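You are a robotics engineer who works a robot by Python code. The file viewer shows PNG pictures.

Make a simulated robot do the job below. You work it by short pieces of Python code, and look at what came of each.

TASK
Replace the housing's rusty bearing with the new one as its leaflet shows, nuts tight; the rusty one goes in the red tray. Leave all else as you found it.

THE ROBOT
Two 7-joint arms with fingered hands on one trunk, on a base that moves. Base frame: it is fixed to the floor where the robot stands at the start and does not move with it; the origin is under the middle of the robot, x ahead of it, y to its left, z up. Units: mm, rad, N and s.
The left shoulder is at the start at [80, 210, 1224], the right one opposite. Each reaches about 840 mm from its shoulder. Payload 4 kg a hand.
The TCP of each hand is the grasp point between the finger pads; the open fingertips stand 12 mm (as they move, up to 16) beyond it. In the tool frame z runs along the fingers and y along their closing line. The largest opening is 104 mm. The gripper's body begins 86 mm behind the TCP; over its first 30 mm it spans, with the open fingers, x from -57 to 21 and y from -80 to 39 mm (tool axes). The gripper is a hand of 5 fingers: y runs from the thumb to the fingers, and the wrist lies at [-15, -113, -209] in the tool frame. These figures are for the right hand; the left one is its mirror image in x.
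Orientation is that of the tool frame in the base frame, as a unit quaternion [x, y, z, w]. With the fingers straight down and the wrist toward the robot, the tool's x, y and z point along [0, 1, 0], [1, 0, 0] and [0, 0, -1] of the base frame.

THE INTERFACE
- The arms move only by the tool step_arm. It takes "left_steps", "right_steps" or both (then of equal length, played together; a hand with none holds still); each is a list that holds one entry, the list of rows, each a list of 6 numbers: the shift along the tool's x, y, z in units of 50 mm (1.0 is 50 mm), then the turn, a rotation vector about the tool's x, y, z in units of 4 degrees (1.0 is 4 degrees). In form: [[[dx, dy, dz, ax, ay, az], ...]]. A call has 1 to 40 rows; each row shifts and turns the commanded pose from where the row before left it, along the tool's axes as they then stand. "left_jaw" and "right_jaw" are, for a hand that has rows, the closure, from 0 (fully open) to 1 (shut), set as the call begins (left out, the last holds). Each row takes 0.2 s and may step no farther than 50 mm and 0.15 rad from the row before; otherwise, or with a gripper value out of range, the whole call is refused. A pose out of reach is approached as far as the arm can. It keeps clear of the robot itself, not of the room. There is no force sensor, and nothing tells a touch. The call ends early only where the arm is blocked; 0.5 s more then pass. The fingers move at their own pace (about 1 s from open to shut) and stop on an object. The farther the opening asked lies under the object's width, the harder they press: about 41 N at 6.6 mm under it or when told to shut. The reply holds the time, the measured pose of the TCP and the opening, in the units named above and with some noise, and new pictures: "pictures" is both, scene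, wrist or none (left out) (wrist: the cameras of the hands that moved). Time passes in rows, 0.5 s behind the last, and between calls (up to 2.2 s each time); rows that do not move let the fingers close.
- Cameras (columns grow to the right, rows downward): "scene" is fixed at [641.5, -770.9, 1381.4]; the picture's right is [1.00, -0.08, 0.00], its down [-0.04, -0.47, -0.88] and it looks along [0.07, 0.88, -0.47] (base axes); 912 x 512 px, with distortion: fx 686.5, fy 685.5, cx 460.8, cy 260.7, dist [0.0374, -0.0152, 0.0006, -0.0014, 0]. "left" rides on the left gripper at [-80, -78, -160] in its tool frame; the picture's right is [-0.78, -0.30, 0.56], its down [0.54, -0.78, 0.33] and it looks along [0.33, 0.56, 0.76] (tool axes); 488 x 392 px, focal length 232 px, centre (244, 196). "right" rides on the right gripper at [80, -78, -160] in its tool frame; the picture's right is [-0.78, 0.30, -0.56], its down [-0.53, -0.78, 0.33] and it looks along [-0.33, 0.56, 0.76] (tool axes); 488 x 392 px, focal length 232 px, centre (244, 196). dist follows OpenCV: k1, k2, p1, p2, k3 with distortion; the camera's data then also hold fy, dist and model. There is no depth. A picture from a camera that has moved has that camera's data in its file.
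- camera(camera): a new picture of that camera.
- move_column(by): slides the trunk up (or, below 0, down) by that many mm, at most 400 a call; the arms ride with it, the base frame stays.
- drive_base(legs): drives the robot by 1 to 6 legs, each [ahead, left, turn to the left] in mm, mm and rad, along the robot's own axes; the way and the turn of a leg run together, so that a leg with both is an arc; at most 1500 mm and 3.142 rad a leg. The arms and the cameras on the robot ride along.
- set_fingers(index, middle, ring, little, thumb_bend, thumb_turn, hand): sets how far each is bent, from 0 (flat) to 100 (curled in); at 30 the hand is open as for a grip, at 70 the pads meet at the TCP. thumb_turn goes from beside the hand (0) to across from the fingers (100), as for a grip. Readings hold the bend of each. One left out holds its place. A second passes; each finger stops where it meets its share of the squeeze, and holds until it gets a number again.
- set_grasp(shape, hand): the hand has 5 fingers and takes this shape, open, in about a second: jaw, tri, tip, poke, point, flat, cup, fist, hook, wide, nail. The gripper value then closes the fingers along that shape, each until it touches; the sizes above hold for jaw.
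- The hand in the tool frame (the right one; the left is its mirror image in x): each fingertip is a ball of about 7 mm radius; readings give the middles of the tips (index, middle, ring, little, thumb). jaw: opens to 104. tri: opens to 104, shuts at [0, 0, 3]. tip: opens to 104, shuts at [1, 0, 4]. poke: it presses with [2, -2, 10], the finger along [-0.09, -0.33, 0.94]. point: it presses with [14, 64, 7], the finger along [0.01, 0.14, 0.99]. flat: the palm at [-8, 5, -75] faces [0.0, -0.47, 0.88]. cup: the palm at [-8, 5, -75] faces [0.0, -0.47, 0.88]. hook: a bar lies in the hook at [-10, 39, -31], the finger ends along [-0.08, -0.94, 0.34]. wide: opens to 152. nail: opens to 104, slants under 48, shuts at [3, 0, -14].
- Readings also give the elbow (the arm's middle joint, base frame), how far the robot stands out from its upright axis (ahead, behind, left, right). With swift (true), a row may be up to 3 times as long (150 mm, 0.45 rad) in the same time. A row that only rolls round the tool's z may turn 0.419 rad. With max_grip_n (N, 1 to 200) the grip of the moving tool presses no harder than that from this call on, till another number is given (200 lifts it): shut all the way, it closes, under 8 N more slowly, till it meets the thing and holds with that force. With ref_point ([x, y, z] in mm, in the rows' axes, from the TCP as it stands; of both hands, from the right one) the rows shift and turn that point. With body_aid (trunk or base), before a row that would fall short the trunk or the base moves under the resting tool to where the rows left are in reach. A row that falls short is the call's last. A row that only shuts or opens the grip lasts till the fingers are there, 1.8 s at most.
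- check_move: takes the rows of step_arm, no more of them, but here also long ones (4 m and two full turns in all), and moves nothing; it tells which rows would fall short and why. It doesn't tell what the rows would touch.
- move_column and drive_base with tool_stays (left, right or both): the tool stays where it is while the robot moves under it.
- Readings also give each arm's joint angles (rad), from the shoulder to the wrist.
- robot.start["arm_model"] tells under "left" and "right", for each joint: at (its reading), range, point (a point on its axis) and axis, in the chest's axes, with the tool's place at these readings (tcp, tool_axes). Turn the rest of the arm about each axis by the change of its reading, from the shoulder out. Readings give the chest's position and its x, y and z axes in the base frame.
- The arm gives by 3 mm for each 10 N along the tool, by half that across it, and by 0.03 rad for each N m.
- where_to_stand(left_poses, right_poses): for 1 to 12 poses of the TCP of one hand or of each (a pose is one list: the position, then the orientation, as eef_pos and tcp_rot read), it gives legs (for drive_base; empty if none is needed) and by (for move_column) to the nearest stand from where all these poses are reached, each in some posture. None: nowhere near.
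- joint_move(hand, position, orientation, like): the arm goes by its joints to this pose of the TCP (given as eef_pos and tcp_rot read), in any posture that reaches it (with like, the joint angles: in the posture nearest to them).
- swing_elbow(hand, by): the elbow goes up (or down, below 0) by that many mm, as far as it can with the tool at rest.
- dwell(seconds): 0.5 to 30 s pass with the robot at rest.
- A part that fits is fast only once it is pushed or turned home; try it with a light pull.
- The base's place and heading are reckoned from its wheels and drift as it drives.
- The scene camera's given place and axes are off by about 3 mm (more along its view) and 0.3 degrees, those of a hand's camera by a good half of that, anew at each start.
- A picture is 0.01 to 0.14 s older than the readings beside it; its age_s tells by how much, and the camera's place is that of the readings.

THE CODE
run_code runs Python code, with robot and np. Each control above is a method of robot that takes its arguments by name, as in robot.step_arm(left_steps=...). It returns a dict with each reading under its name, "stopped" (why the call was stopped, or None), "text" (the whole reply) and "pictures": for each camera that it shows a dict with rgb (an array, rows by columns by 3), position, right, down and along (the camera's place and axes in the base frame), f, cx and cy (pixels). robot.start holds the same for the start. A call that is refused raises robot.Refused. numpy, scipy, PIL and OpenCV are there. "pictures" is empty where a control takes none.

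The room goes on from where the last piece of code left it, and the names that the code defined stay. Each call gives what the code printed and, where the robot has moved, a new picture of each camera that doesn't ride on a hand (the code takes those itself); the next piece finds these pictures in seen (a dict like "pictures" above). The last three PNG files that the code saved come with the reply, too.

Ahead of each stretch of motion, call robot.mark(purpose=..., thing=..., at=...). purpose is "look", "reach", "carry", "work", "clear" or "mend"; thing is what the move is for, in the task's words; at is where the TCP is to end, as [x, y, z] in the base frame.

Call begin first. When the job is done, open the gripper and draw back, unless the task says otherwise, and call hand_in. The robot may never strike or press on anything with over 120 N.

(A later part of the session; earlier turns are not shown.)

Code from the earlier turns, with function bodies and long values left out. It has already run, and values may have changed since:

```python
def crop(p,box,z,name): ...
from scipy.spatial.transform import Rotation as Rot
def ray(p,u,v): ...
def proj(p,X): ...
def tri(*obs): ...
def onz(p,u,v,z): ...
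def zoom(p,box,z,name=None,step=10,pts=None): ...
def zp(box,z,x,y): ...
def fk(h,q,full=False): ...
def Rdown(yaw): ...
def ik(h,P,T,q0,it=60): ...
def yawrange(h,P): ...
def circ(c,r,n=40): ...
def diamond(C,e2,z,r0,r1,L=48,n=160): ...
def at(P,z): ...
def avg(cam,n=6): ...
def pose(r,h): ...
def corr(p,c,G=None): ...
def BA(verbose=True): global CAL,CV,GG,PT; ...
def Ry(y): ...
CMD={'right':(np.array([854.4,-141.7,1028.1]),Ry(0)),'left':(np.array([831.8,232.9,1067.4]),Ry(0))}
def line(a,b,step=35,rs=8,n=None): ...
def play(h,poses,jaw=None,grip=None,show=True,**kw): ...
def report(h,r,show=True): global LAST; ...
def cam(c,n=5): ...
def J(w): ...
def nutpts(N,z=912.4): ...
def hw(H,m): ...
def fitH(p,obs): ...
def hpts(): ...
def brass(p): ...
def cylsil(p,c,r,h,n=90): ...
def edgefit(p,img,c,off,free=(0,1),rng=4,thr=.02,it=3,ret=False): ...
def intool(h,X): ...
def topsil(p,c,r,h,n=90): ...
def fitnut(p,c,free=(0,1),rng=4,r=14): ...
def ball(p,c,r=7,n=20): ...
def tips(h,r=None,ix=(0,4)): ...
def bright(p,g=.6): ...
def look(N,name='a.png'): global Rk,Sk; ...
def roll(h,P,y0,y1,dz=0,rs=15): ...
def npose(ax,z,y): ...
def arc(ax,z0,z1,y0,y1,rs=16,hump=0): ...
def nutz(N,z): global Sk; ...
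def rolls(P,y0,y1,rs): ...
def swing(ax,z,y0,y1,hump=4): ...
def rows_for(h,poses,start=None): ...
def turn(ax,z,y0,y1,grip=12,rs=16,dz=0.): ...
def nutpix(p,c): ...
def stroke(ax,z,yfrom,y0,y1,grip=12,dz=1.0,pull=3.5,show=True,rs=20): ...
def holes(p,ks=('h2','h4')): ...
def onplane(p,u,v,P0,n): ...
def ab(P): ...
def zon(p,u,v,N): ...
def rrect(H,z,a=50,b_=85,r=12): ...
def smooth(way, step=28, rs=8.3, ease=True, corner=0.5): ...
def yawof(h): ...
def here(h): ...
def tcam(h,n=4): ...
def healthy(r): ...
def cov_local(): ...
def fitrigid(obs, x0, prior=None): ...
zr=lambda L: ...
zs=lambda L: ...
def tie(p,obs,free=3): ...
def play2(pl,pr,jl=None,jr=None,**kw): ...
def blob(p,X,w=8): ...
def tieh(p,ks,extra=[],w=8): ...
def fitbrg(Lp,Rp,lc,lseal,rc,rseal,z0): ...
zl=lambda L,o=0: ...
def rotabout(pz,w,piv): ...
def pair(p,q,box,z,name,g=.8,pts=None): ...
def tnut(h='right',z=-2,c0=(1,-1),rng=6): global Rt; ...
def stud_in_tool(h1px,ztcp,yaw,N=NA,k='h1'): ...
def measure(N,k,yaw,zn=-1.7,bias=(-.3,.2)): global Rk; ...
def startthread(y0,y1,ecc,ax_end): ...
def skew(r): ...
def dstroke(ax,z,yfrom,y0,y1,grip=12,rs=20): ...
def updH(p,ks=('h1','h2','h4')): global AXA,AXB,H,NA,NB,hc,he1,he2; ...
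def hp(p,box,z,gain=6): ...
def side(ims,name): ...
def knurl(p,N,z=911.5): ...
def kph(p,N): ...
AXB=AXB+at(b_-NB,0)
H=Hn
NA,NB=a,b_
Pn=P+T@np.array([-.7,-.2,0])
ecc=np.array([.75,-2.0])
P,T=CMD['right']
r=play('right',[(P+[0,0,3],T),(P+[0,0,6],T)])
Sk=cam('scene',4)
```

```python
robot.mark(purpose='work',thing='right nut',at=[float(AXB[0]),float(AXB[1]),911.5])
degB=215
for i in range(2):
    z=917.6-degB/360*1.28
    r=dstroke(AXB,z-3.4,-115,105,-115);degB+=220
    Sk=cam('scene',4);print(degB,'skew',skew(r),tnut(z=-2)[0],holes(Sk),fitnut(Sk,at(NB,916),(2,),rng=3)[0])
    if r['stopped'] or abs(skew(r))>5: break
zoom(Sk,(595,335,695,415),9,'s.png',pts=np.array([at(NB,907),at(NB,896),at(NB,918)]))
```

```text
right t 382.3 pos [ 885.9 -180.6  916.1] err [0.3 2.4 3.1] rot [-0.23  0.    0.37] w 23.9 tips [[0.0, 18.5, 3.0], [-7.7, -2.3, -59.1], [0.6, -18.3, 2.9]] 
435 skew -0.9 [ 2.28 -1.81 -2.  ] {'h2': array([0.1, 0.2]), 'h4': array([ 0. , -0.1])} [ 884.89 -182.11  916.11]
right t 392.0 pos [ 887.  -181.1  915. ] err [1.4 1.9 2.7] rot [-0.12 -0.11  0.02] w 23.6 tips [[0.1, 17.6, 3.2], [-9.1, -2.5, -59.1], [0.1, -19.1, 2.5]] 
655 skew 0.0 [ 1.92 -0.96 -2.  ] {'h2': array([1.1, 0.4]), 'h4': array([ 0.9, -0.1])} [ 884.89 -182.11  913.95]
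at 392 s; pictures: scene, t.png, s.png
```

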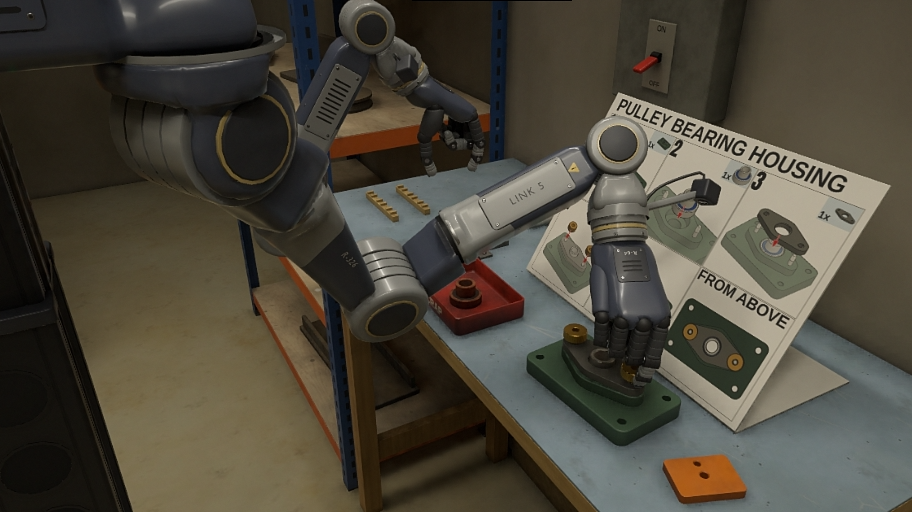

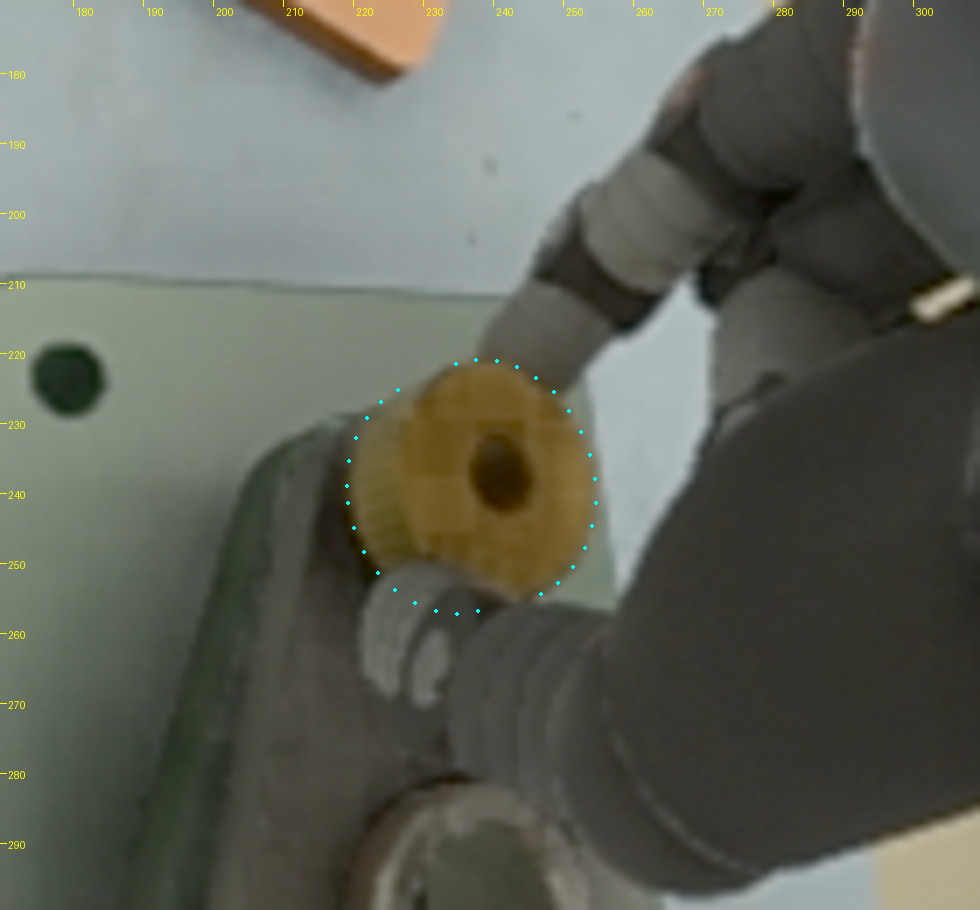

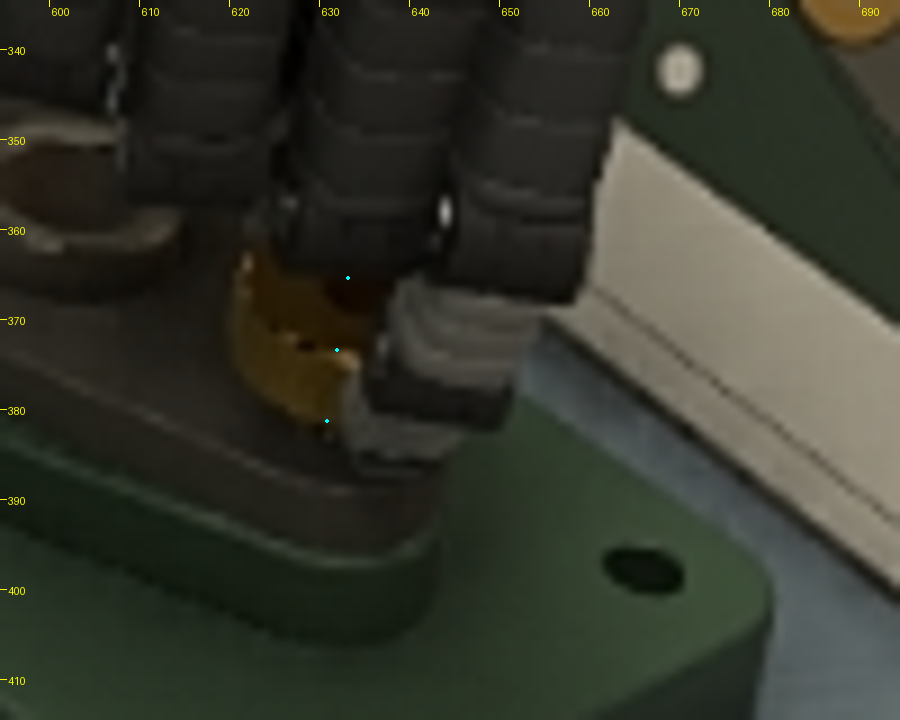

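```python
keep=AXB.copy();updH(Sk);AXB=keep.copy();print(H,NB,AXB)
for i in range(4):
    z=917.6-degB/360*1.28
    r=dstroke(AXB,z-3.4,-115,105,-115);degB+=220
    Sk=cam('scene',4);hs=holes(Sk);print(degB,'skew',skew(r),tnut(z=-2)[0],hs,fitnut(Sk,at(NB,z-.8),(2,),rng=3)[0])
    if r['stopped'] or abs(skew(r))>5 or max(np.abs(v).max() for v in hs.values())>1.6: break
zoom(Sk,(595,335,695,415),9,'s.png',pts=np.array([at(NB,907),at(NB,896),at(NB,918)]))
```

```text
dH [ 0.74 -0.42  0.23] 0.06
[ 863.51 -139.75   27.46] [ 885.80397919 -182.44553316  911.95583626] [ 885.62707121 -182.96743342    0.        ]
right t 401.8 pos [ 884.9 -181.9  913.6] err [-0.7  1.1  2.1] rot [-0.   -0.11  0.48] w 24.5 tips [[-0.2, 16.9, 3.0], [-9.1, -1.9, -59.3], [0.7, -20.0, 2.5]] 
875 skew -1.4 [ 1.57 -2.44 -2.  ] {'h2': array([0. , 0.2]), 'h4': array([ 0. , -0.1])} [ 885.8  -182.45  913.93]
right t 411.5 pos [ 886.2 -182.6  912.8] err [0.6 0.4 2.1] rot [ 0.11 -0.    0.48] w 23.6 tips [[0.9, 17.0, 2.8], [-7.7, -1.8, -58.9], [-0.8, -19.5, 3.3]] 
1095 skew 2.7 [ 1.53 -2.16 -2.  ] {'h2': array([0.1, 0.2]), 'h4': array([ 0.1, -0.1])} [ 885.8  -182.45  914.22]
right t 421.1 pos [ 885.5 -182.   913.2] err [-0.1  1.   3.3] rot [ 0.11 -0.23  0.48] w 24.0 tips [[1.0, 17.2, 2.8], [-8.9, -2.9, -57.6], [-0.4, -20.1, 2.7]] 
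1315 skew 2.1 [ 1.73 -2.15 -2.  ] {'h2': array([0.1, 0.2]), 'h4': array([ 0.1, -0.1])} [ 885.8  -182.45  912.38]
right t 430.8 pos [ 885.8 -181.5  910.5] err [0.2 1.5 1.4] rot [0.35 0.22 0.82] w 19.6 tips [[0.6, 18.3, 3.8], [-8.1, -1.8, -58.5], [-0.2, -18.7, 3.1]] 
1535 skew 1.2 [ 2.   -1.06 -2.  ] {'h2': array([0.1, 0.2]), 'h4': array([ 0.1, -0.1])} [ 885.8  -182.45  912.93]
at 431 s; pictures: scene, t.png, s.png
```

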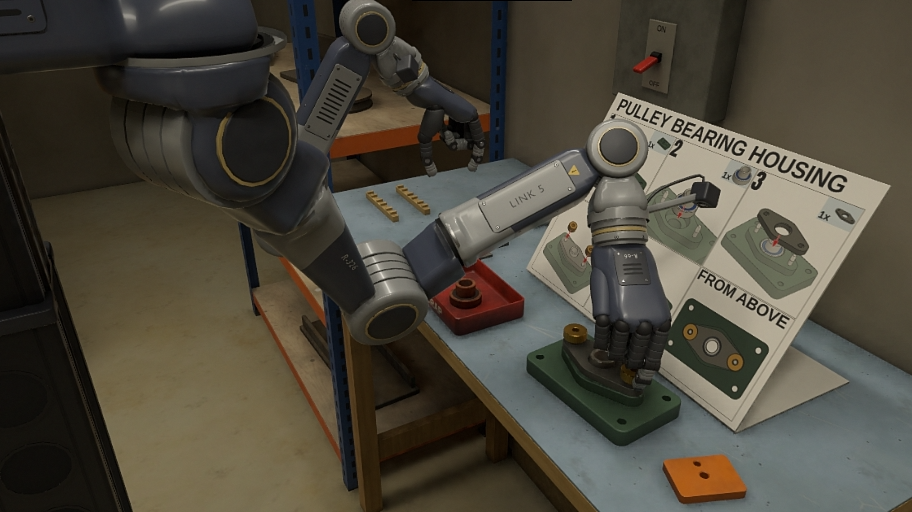

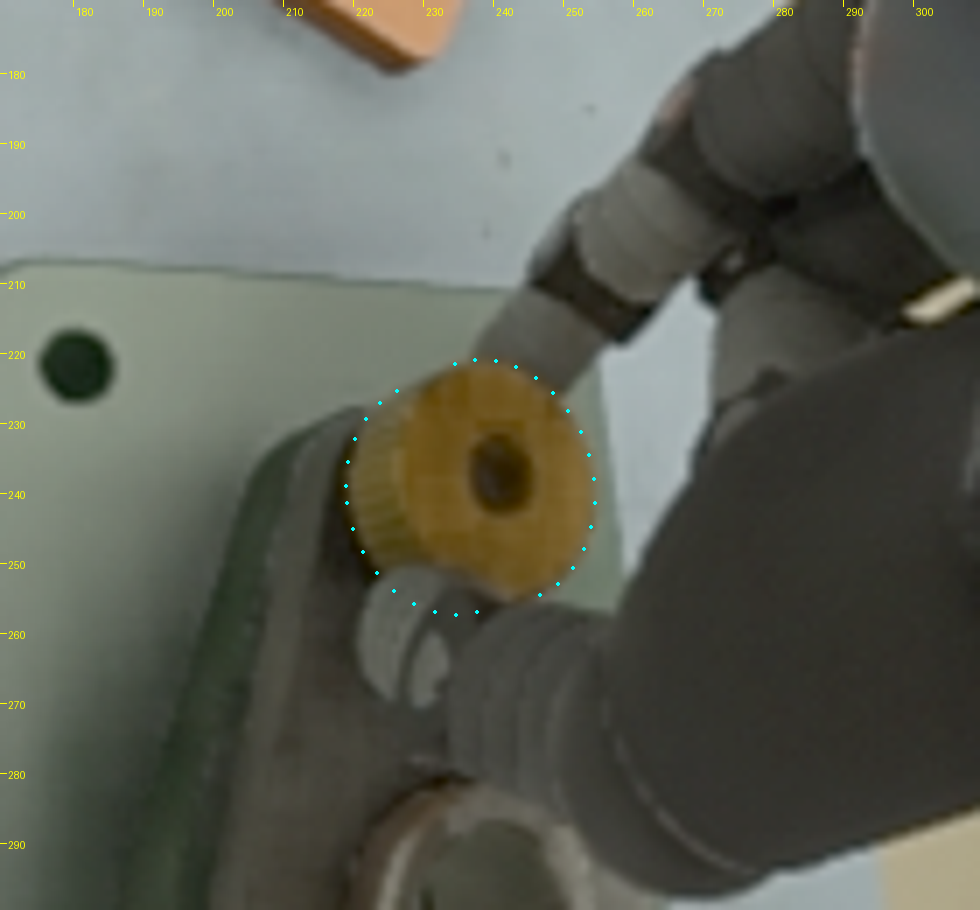

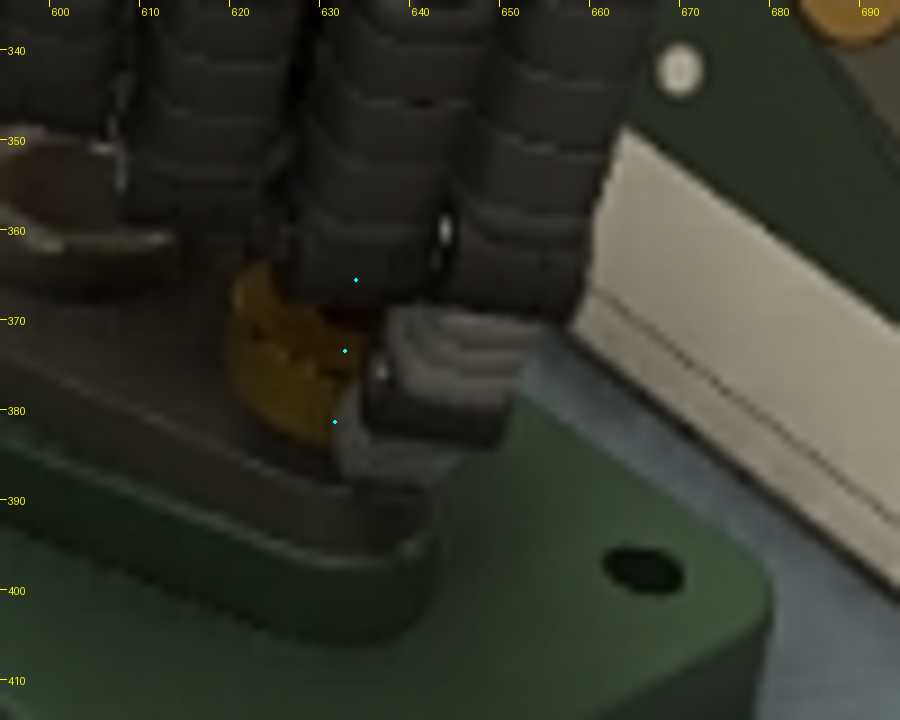

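```python
zc=908.4
r=play('right',[CMD['right']]+swing(AXB,zc,-115,105),jaw=J(48))
t=tnut(z=-2);print('open',t)
```

```text
right t 435.2 pos [ 887.6 -182.7  911. ] err [ 1.1 -0.1  2.6] rot [-0.15  0.07  0.76] w 45.8 tips [[0.7, 31.5, 3.5], [-7.1, -3.3, -47.4], [0.1, -31.4, 3.5]] 
open (array([ 2.58,  1.58, -2.  ]), 71, 92, np.float64(-0.06))
at 435 s; pictures: scene, t.png
```

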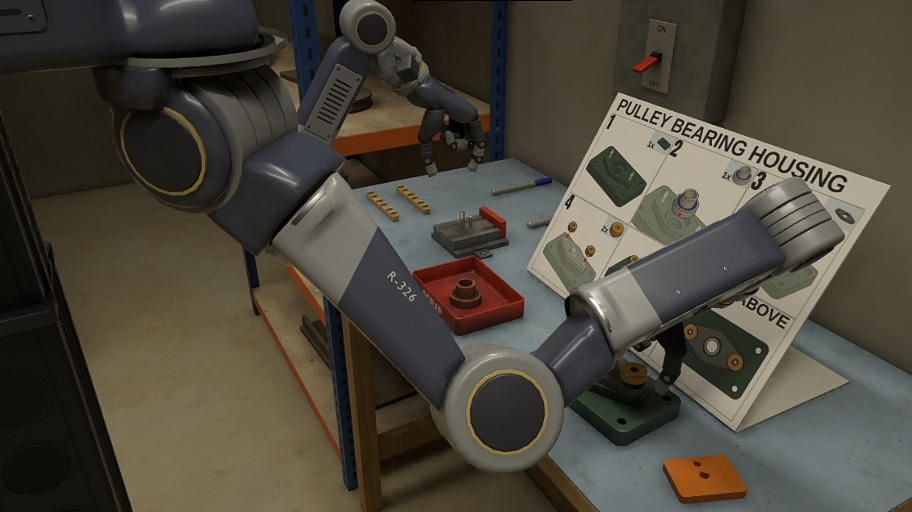

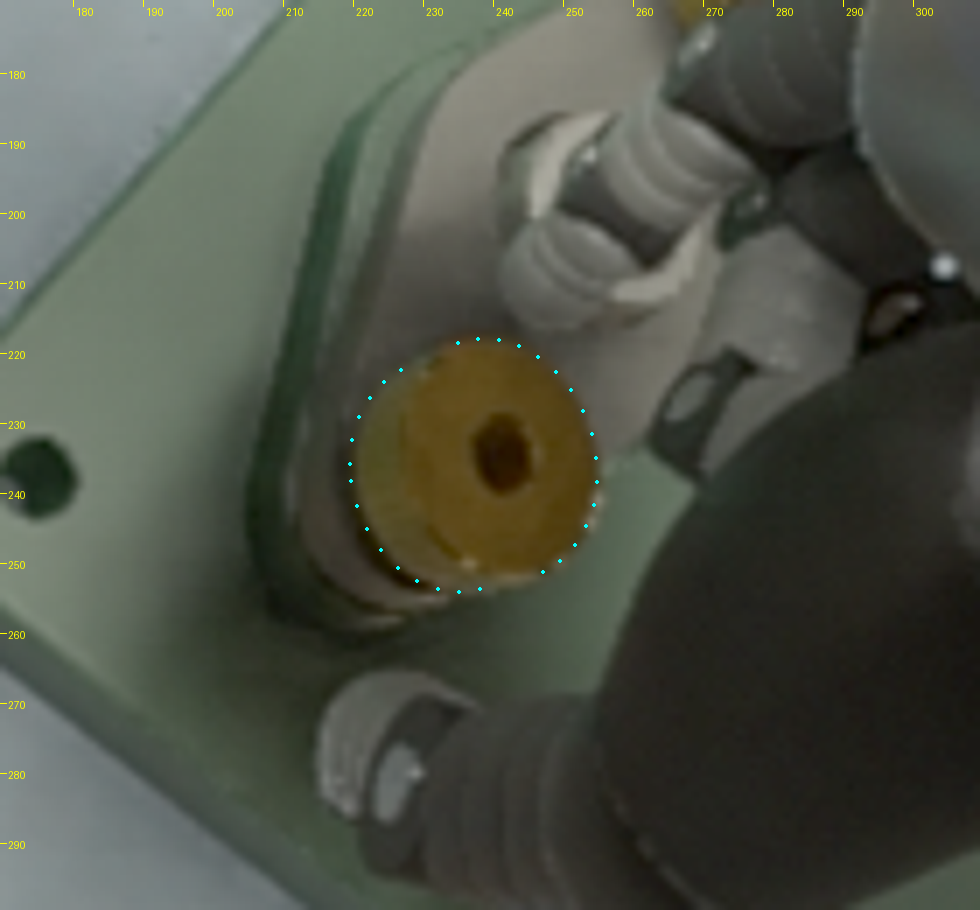

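```python
def axB(y,z=908.1): 
    s=(105-y)/220;return np.array([883.8+3.1*s,-182.3-.7*s,z])
def turnB(y0,y1,first=False,grip=18):
    n=int(np.ceil(abs(y1-y0)/8.4-1e-6));ps=[(axB(y0+(y1-y0)*k/n),Ry(y0+(y1-y0)*k/n)) for k in range(1,n+1)]
    if first: return play('right',[(axB(y0),Ry(y0)),(axB(y0),Ry(y0))]+ps,jaw=1,grip=grip)
    return play('right',ps)
Sk=cam('scene',4);print('z before',fitnut(Sk,at(NB,912.5),(2,),rng=3))
yB=105
r=turnB(105,-15,True);degB+=120;yB=-15
print(degB,'skew',skew(r),tnut(z=-2)[0])
while yB>-114 and abs(skew(r))<4.5 and not r['stopped']:
    r=turnB(yB,yB-25);yB-=25;degB+=25
    Sk=cam('scene',2);print(yB,degB,'skew',skew(r),tnut(z=-2)[0],holes(Sk))
Sk=cam('scene',4)
zoom(Sk,(595,335,695,415),9,'s.png',pts=np.array([at(NB,907),at(NB,896),at(NB,912)]))
```

```text
z before (array([ 885.8 , -182.45,  912.51]), 82, 92, np.float64(-0.02))
right t 439.0 pos [ 888.  -183.1  910.5] err [ 2.5 -0.4  2.4] rot [ 0.1  -0.24  0.48] w 16.4 tips [[0.4, 15.5, 4.9], [-9.0, -1.9, -58.3], [4.2, -19.5, 2.9]] 
1655 skew -6.2 [ 2.34 -1.85 -2.  ]
at 439 s; pictures: scene, t.png, s.png
```

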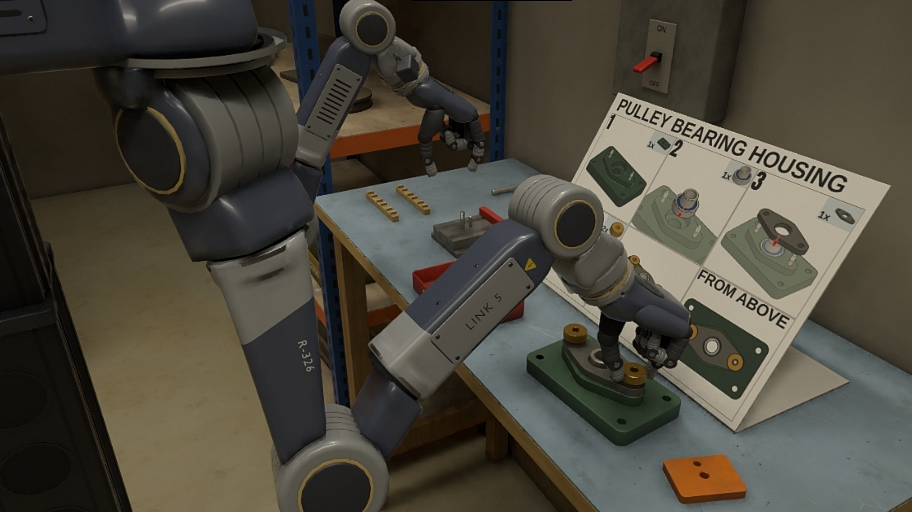

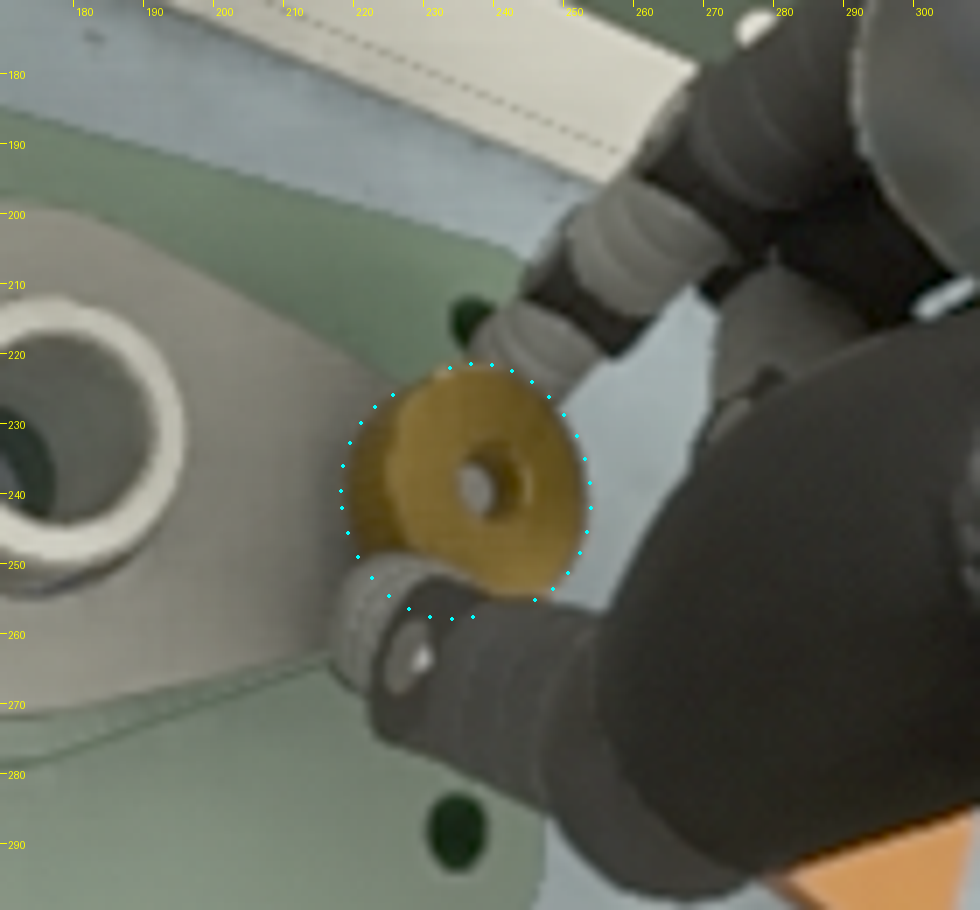

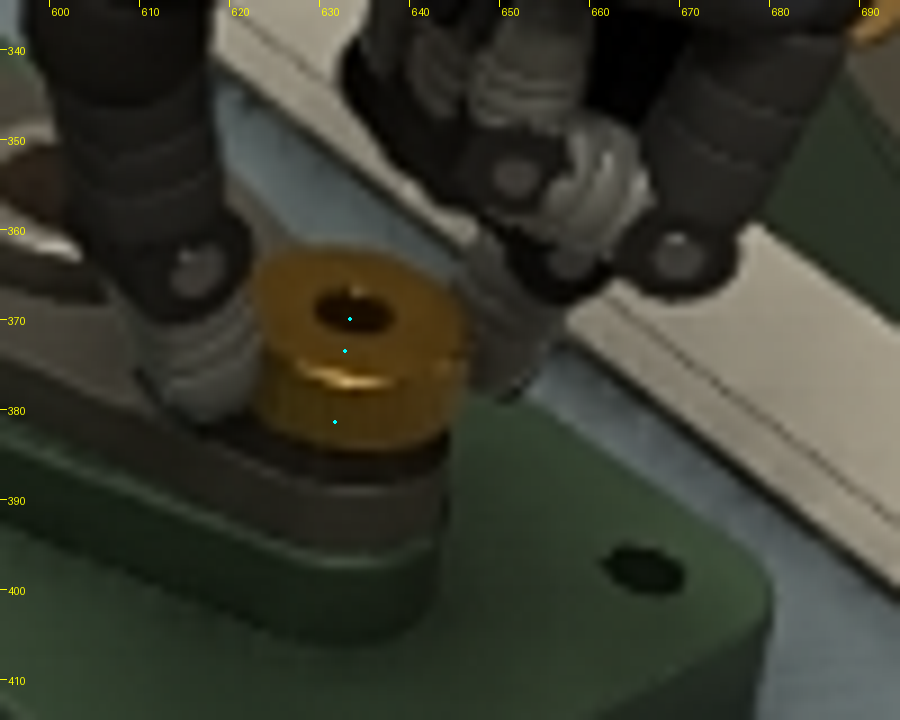

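```python
def stepB(y0,dy,corr):
    P,T=CMD['right'];n=int(np.ceil(abs(dy)/8.4-1e-6));d=T@np.r_[corr,0]
    return play('right',[(P+d*k/n,Ry(y0+dy*k/n)) for k in range(1,n+1)])
t=tnut(z=-2)
while yB>-114:
    corr=np.clip(.7*(t[0][:2]-[.6,-1.8]),-1.5,1.5)
    r=stepB(yB,-25,corr);yB-=25;degB+=25
    t=tnut(z=-2);Sk=cam('scene',2);print(yB,degB,'skew',skew(r),t[0],holes(Sk))
    if skew(r)>4.5 or r['stopped']: break
Sk=cam('scene',4);print(CMD['right'][0])
zoom(Sk,(595,335,695,415),9,'s.png',pts=np.array([at(NB,907),at(NB,896),at(NB,912)]))
```

```text
right t 440.0 pos [ 885.8 -182.4  911.3] err [ 0.5 -0.9  3.2] rot [ 0.16 -0.02  0.55] w 16.2 tips [[-0.2, 16.3, 4.7], [-9.0, -1.9, -58.3], [1.9, -19.3, 2.2]] 
Traceback (most recent call last):
  File "code94", line 8, in <module>
    t=tnut(z=-2);Sk=cam('scene',2);print(yB,degB,'skew',skew(r),t[0],holes(Sk))
  File "code63", line 11, in tnut
    Rt=tcam(h,3);f=gaussian_filter(Rt['rgb'].astype(float),(.4,.4,0));img=(f[...,0]-f[...,2])/(f.sum(2)+250)*2
  File "code33", line 24, in tcam
    p=avg(h,n);q=dict(p);q.update(MNT[h]);return corr(q,CAL[h])
                                                 ~~~~^^^^^^^^^^
TypeError: 'numpy.ndarray' object is not callable
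at 440 s; pictures: scene, t.png
```

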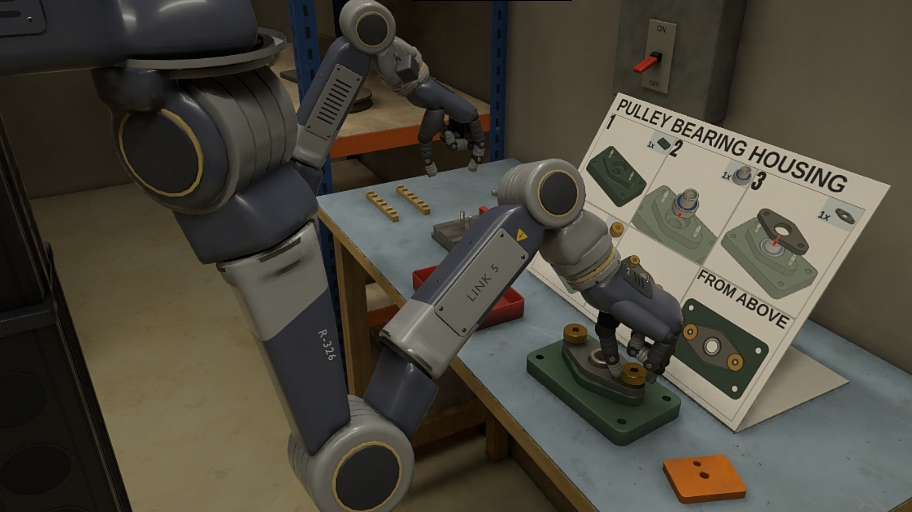

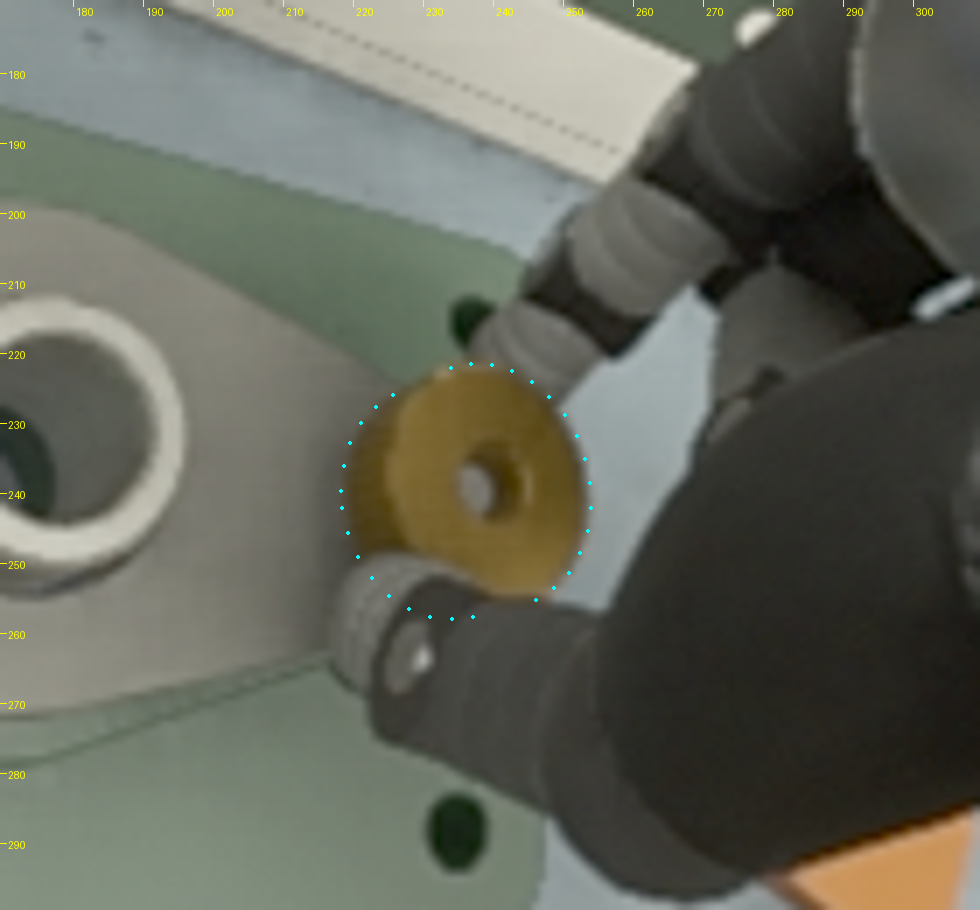

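```python
import linecache,re
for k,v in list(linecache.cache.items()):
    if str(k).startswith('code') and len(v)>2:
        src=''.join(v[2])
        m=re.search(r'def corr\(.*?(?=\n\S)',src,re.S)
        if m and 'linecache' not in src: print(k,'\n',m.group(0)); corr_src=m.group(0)
print(yB,degB)
```

```text
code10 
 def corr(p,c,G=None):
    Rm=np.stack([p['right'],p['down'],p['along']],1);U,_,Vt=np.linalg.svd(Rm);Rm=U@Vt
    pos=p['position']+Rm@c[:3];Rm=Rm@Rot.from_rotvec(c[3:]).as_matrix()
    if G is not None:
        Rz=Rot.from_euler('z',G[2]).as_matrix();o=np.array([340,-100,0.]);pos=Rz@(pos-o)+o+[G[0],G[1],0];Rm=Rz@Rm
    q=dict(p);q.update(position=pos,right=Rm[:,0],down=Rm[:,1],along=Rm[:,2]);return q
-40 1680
at 440 s; pictures: none, as the robot has not moved
```

```python
def corr(p,c,G=None):
    Rm=np.stack([p['right'],p['down'],p['along']],1);U,_,Vt=np.linalg.svd(Rm);Rm=U@Vt
    pos=p['position']+Rm@c[:3];Rm=Rm@Rot.from_rotvec(c[3:]).as_matrix()
    if G is not None:
        Rz=Rot.from_euler('z',G[2]).as_matrix();o=np.array([340,-100,0.]);pos=Rz@(pos-o)+o+[G[0],G[1],0];Rm=Rz@Rm
    q=dict(p);q.update(position=pos,right=Rm[:,0],down=Rm[:,1],along=Rm[:,2]);return q
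t=tnut(z=-2);print(t,skew(r))
while yB>-114:
    trim=np.clip(.7*(t[0][:2]-[.6,-1.8]),-1.5,1.5)
    r=stepB(yB,-25,trim);yB-=25;degB+=25
    t=tnut(z=-2);Sk=cam('scene',2);print(yB,degB,'skew',skew(r),t[0],holes(Sk))
    if skew(r)>4.5 or r['stopped']: break
Sk=cam('scene',4);print(CMD['right'][0])
zoom(Sk,(595,335,695,415),9,'s.png',pts=np.array([at(NB,907),at(NB,896),at(NB,912)]))
```

```text
(array([ 1.67, -1.41, -2.  ]), 73, 92, np.float64(-0.84)) -3.4
right t 441.0 pos [ 887.2 -181.3  911. ] err [ 1.4 -0.5  2.9] rot [-0.26  0.01  0.74] w 16.2 tips [[-0.2, 16.3, 4.7], [-9.0, -1.9, -58.3], [0.1, -18.8, 3.0]] 
-65 1705 skew -0.5 [ 0.79 -1.71 -2.  ] {'h2': array([0.1, 0.2]), 'h4': array([ 0.1, -0.1])}
right t 442.1 pos [ 887.2 -181.6  910.8] err [ 1.3 -0.8  2.7] rot [-0.29  0.29  0.62] w 16.5 tips [[-0.2, 16.3, 4.7], [-9.0, -1.9, -58.3], [0.1, -18.8, 3.0]] 
-90 1730 skew -0.5 [ 0.72 -1.27 -2.  ] {'h2': array([0.1, 0.2]), 'h4': array([ 0. , -0.1])}
right t 443.1 pos [ 886.3 -182.3  909.8] err [ 0.2 -1.2  1.7] rot [-0.23  0.12  0.94] w 16.9 tips [[-0.2, 16.3, 4.7], [-9.0, -1.9, -58.3], [0.1, -18.8, 3.0]] 
-115 1755 skew -0.5 [ 1.12 -1.29 -2.  ] {'h2': array([0.1, 0.2]), 'h4': array([ 0.1, -0.1])}
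[ 886.13890083 -181.10073475  908.1       ]
at 443 s; pictures: scene, t.png, s.png
```

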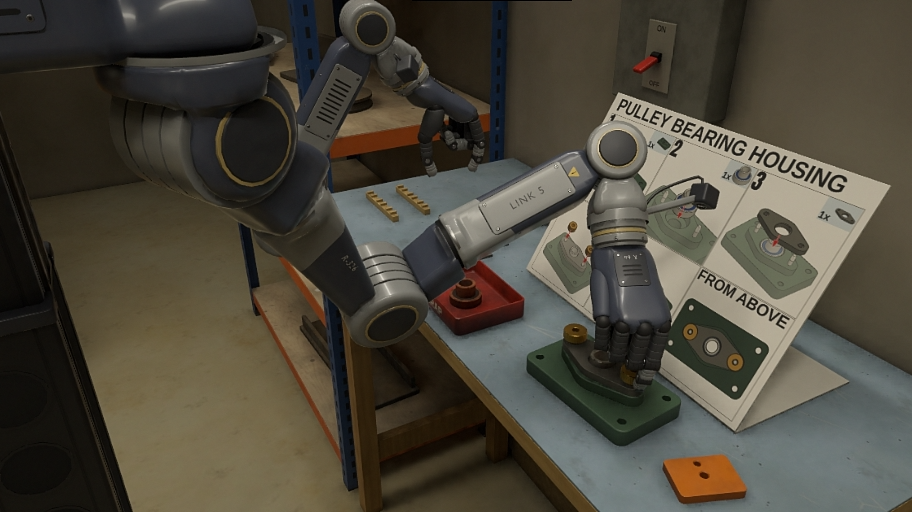

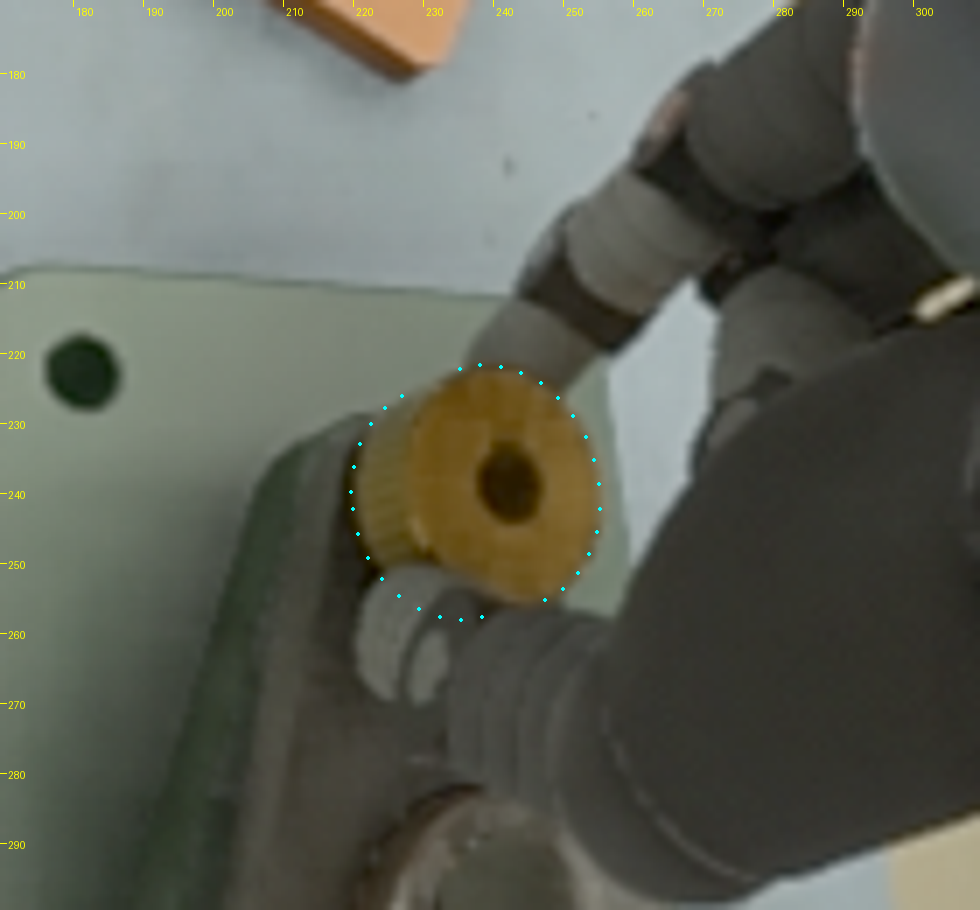

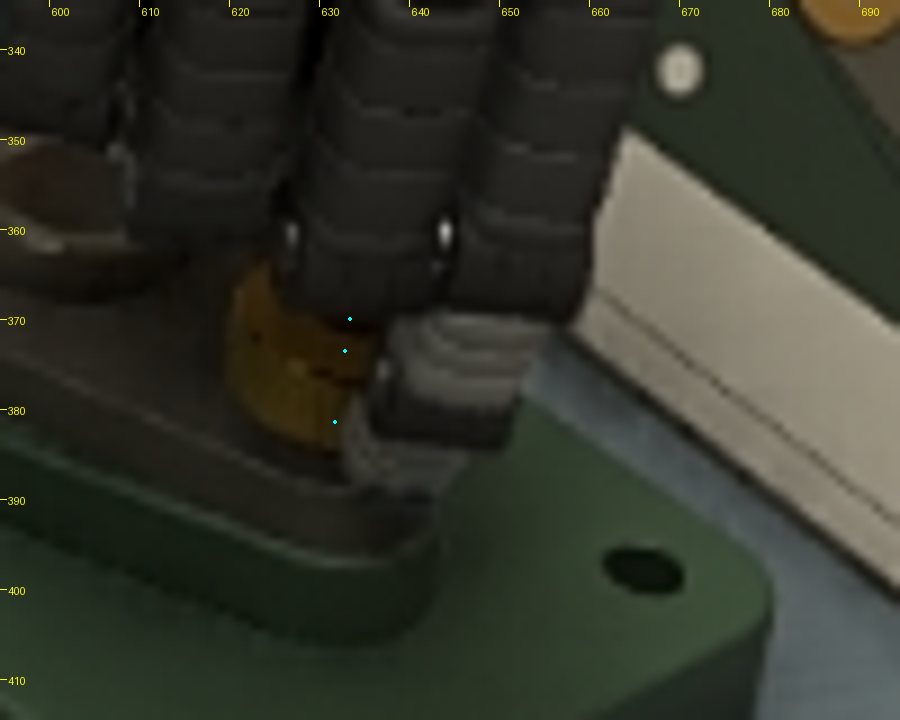

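```python
zc=908.0
axs=np.array([883.8,-182.0,0])
P105=at(axs,zc)
ps=[CMD['right']]+swing(at(AXB,0),zc,-115,105)[:-1]+[(P105,Ry(105))]
r=play('right',ps,jaw=J(48))
t=tnut(z=-2);print('open',t)
Sk=cam('scene',4);print('z',fitnut(Sk,at(NB,912.),(2,),rng=3))
```

```text
right t 447.3 pos [ 886.5 -182.   910.8] err [2.7 0.  2.8] rot [0.18 0.18 0.65] w 48.2 tips [[0.2, 29.8, 4.4], [-8.6, -3.9, -47.3], [0.0, -31.9, 2.4]] 
open (array([ 1.43, -0.53, -2.  ]), 68, 92, np.float64(-0.12))
z (array([ 885.8 , -182.45,  911.94]), 78, 92, np.float64(-0.03))
at 447 s; pictures: scene, t.png
```

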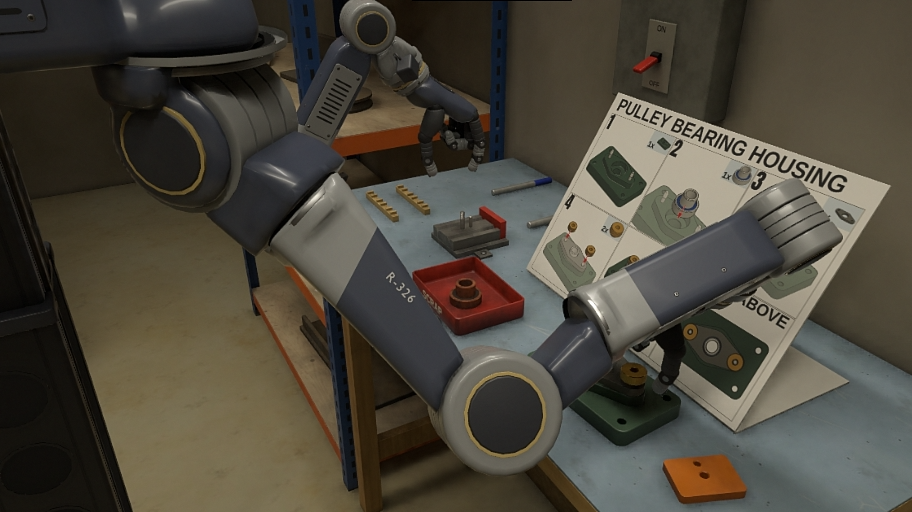

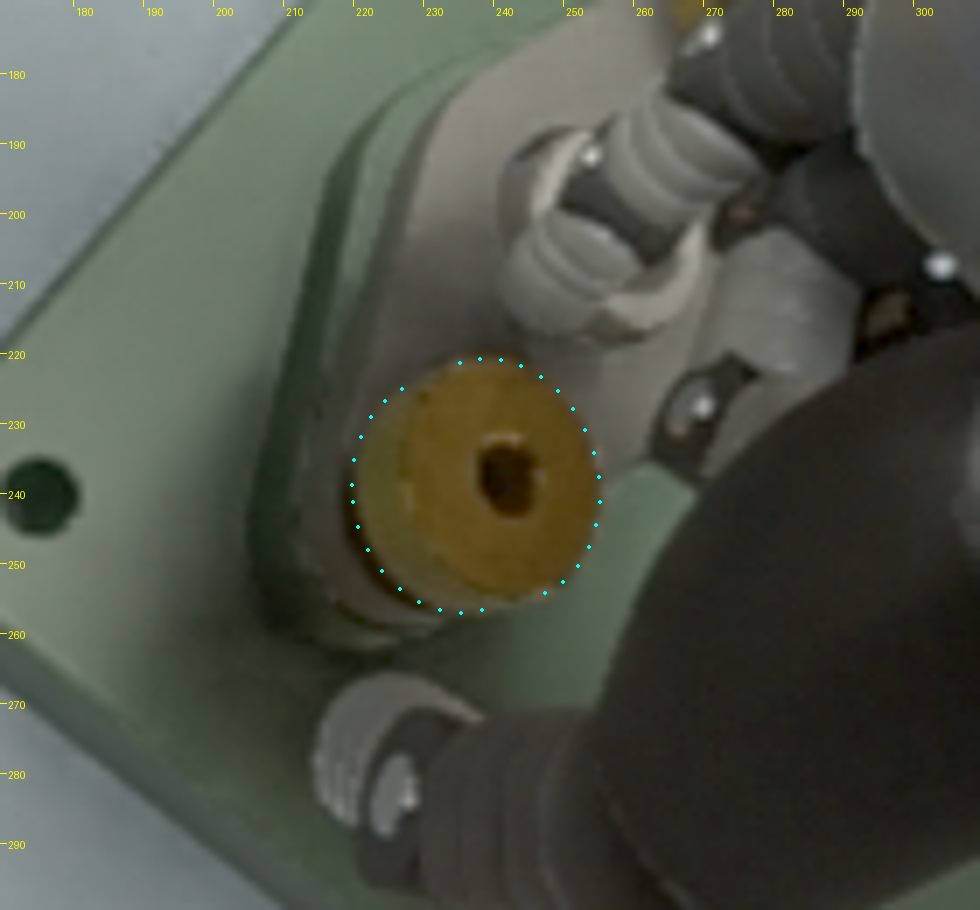

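```python
P,T=CMD['right'];Pc=P+T@np.array([.9,0,0])
ps=[(Pc,T),(Pc,T)]+[(Pc,Ry(105-25*k/3)) for k in (1,2,3)]
r=play('right',ps,jaw=1,grip=18);yB=80;degB+=25
t=tnut(z=-2);print(yB,degB,'skew',skew(r),t[0])
while yB>-114 and skew(r)<4.5:
    trim=np.clip(.7*(t[0][:2]-[.6,-1.5]),-1.5,1.5)
    r=stepB(yB,-25 if yB>-95 else -115-yB,trim);dy=25 if yB>-95 else 115+yB;yB-=dy;degB+=dy
    t=tnut(z=-2);Sk=cam('scene',2);hs=holes(Sk,('h4',));print(yB,degB,'skew',skew(r),t[0],hs)
    if r['stopped'] or np.abs(hs['h4']).max()>1.2: break
Sk=cam('scene',4);print(CMD['right'][0])
zoom(Sk,(595,335,695,415),9,'s.png',pts=np.array([at(NB,907),at(NB,896),at(NB,912)]))
```

```text
right t 449.8 pos [ 884.8 -181.3  911.5] err [1.7 1.3 3.5] rot [-0.01  0.11  0.86] w 20.9 tips [[0.4, 16.9, 4.1], [-8.3, -4.2, -56.5], [0.2, -19.1, 2.7]] 
80 1780 skew 0.3 [ 0.03 -1.3  -2.  ]
right t 450.8 pos [ 885.  -181.2  911.6] err [1.6 1.1 3.6] rot [0.35 0.08 0.72] w 20.3 tips [[0.4, 16.9, 4.1], [-9.2, -3.2, -57.5], [0.5, -18.9, 3.0]] 
55 1805 skew -0.2 [-0.   -0.83 -2.  ] {'h4': array([ 0.1, -0.1])}
right t 451.7 pos [ 885.3 -180.5  911.4] err [1.3 1.5 3.4] rot [0.36 0.36 0.72] w 20.3 tips [[0.4, 16.9, 4.1], [-9.2, -3.2, -57.5], [0.5, -18.9, 3.0]] 
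30 1830 skew -0.2 [ 0.19 -0.85 -2.  ] {'h4': array([ 0.2, -0.1])}
right t 452.7 pos [ 886.2 -181.2  911.2] err [1.7 0.6 3.2] rot [0.41 0.02 0.63] w 20.4 tips [[0.4, 16.9, 4.1], [-9.2, -3.2, -57.5], [1.1, -19.0, 2.9]] 
5 1855 skew -1.1 [ 0.58 -1.1  -2.  ] {'h4': array([ 0.2, -0.1])}
right t 453.9 pos [ 886.6 -181.   911.1] err [1.9 0.6 3.1] rot [0.16 0.17 0.62] w 20.4 tips [[0.4, 16.9, 4.1], [-9.2, -3.2, -57.5], [0.3, -19.4, 2.9]] 
-20 1880 skew 0.2 [ 0.65 -1.48 -2.  ] {'h4': array([ 0. , -0.1])}
right t 454.8 pos [ 887.3 -179.6  910.9] err [2.6 2.  2.9] rot [ 0.06 -0.1   0.94] w 20.5 tips [[0.4, 16.9, 4.1], [-9.2, -3.2, -57.5], [-0.1, -18.8, 1.8]] 
-45 1905 skew 0.8 [ 0.29 -1.42 -2.  ] {'h4': array([ 0.1, -0.1])}
right t 455.8 pos [ 887.8 -179.8  910.9] err [3.1 2.  2.9] rot [ 0.08 -0.21  0.87] w 20.5 tips [[0.4, 16.9, 4.1], [-9.2, -3.2, -57.5], [-2.3, -18.4, 1.9]] 
-70 1930 skew 4.4 [ 0.34 -1.5  -2.  ] {'h4': array([ 0. , -0.1])}
right t 457.0 pos [ 886.2 -182.1  910.4] err [ 1.6 -0.1  2.4] rot [-0.13  0.1   1.08] w 20.1 tips [[0.4, 16.9, 4.1], [-9.2, -3.2, -57.5], [-2.3, -18.4, 1.9]] 
-95 1955 skew 4.4 [ 1.01 -1.61 -2.  ] {'h4': array([ 0.1, -0.1])}
right t 457.9 pos [ 883.9 -180.9  910.4] err [-0.9  0.9  2.4] rot [-0.23  0.    1.4 ] w 20.7 tips [[2.3, 17.2, 4.3], [-9.2, -3.2, -57.5], [-2.3, -18.4, 1.9]] 
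-115 1975 skew 7.4 [ 2.19 -1.29 -2.  ] {'h4': array([ 0.1, -0.1])}
[ 884.81196258 -181.79491743  908.        ]
at 458 s; pictures: scene, t.png, s.png
```

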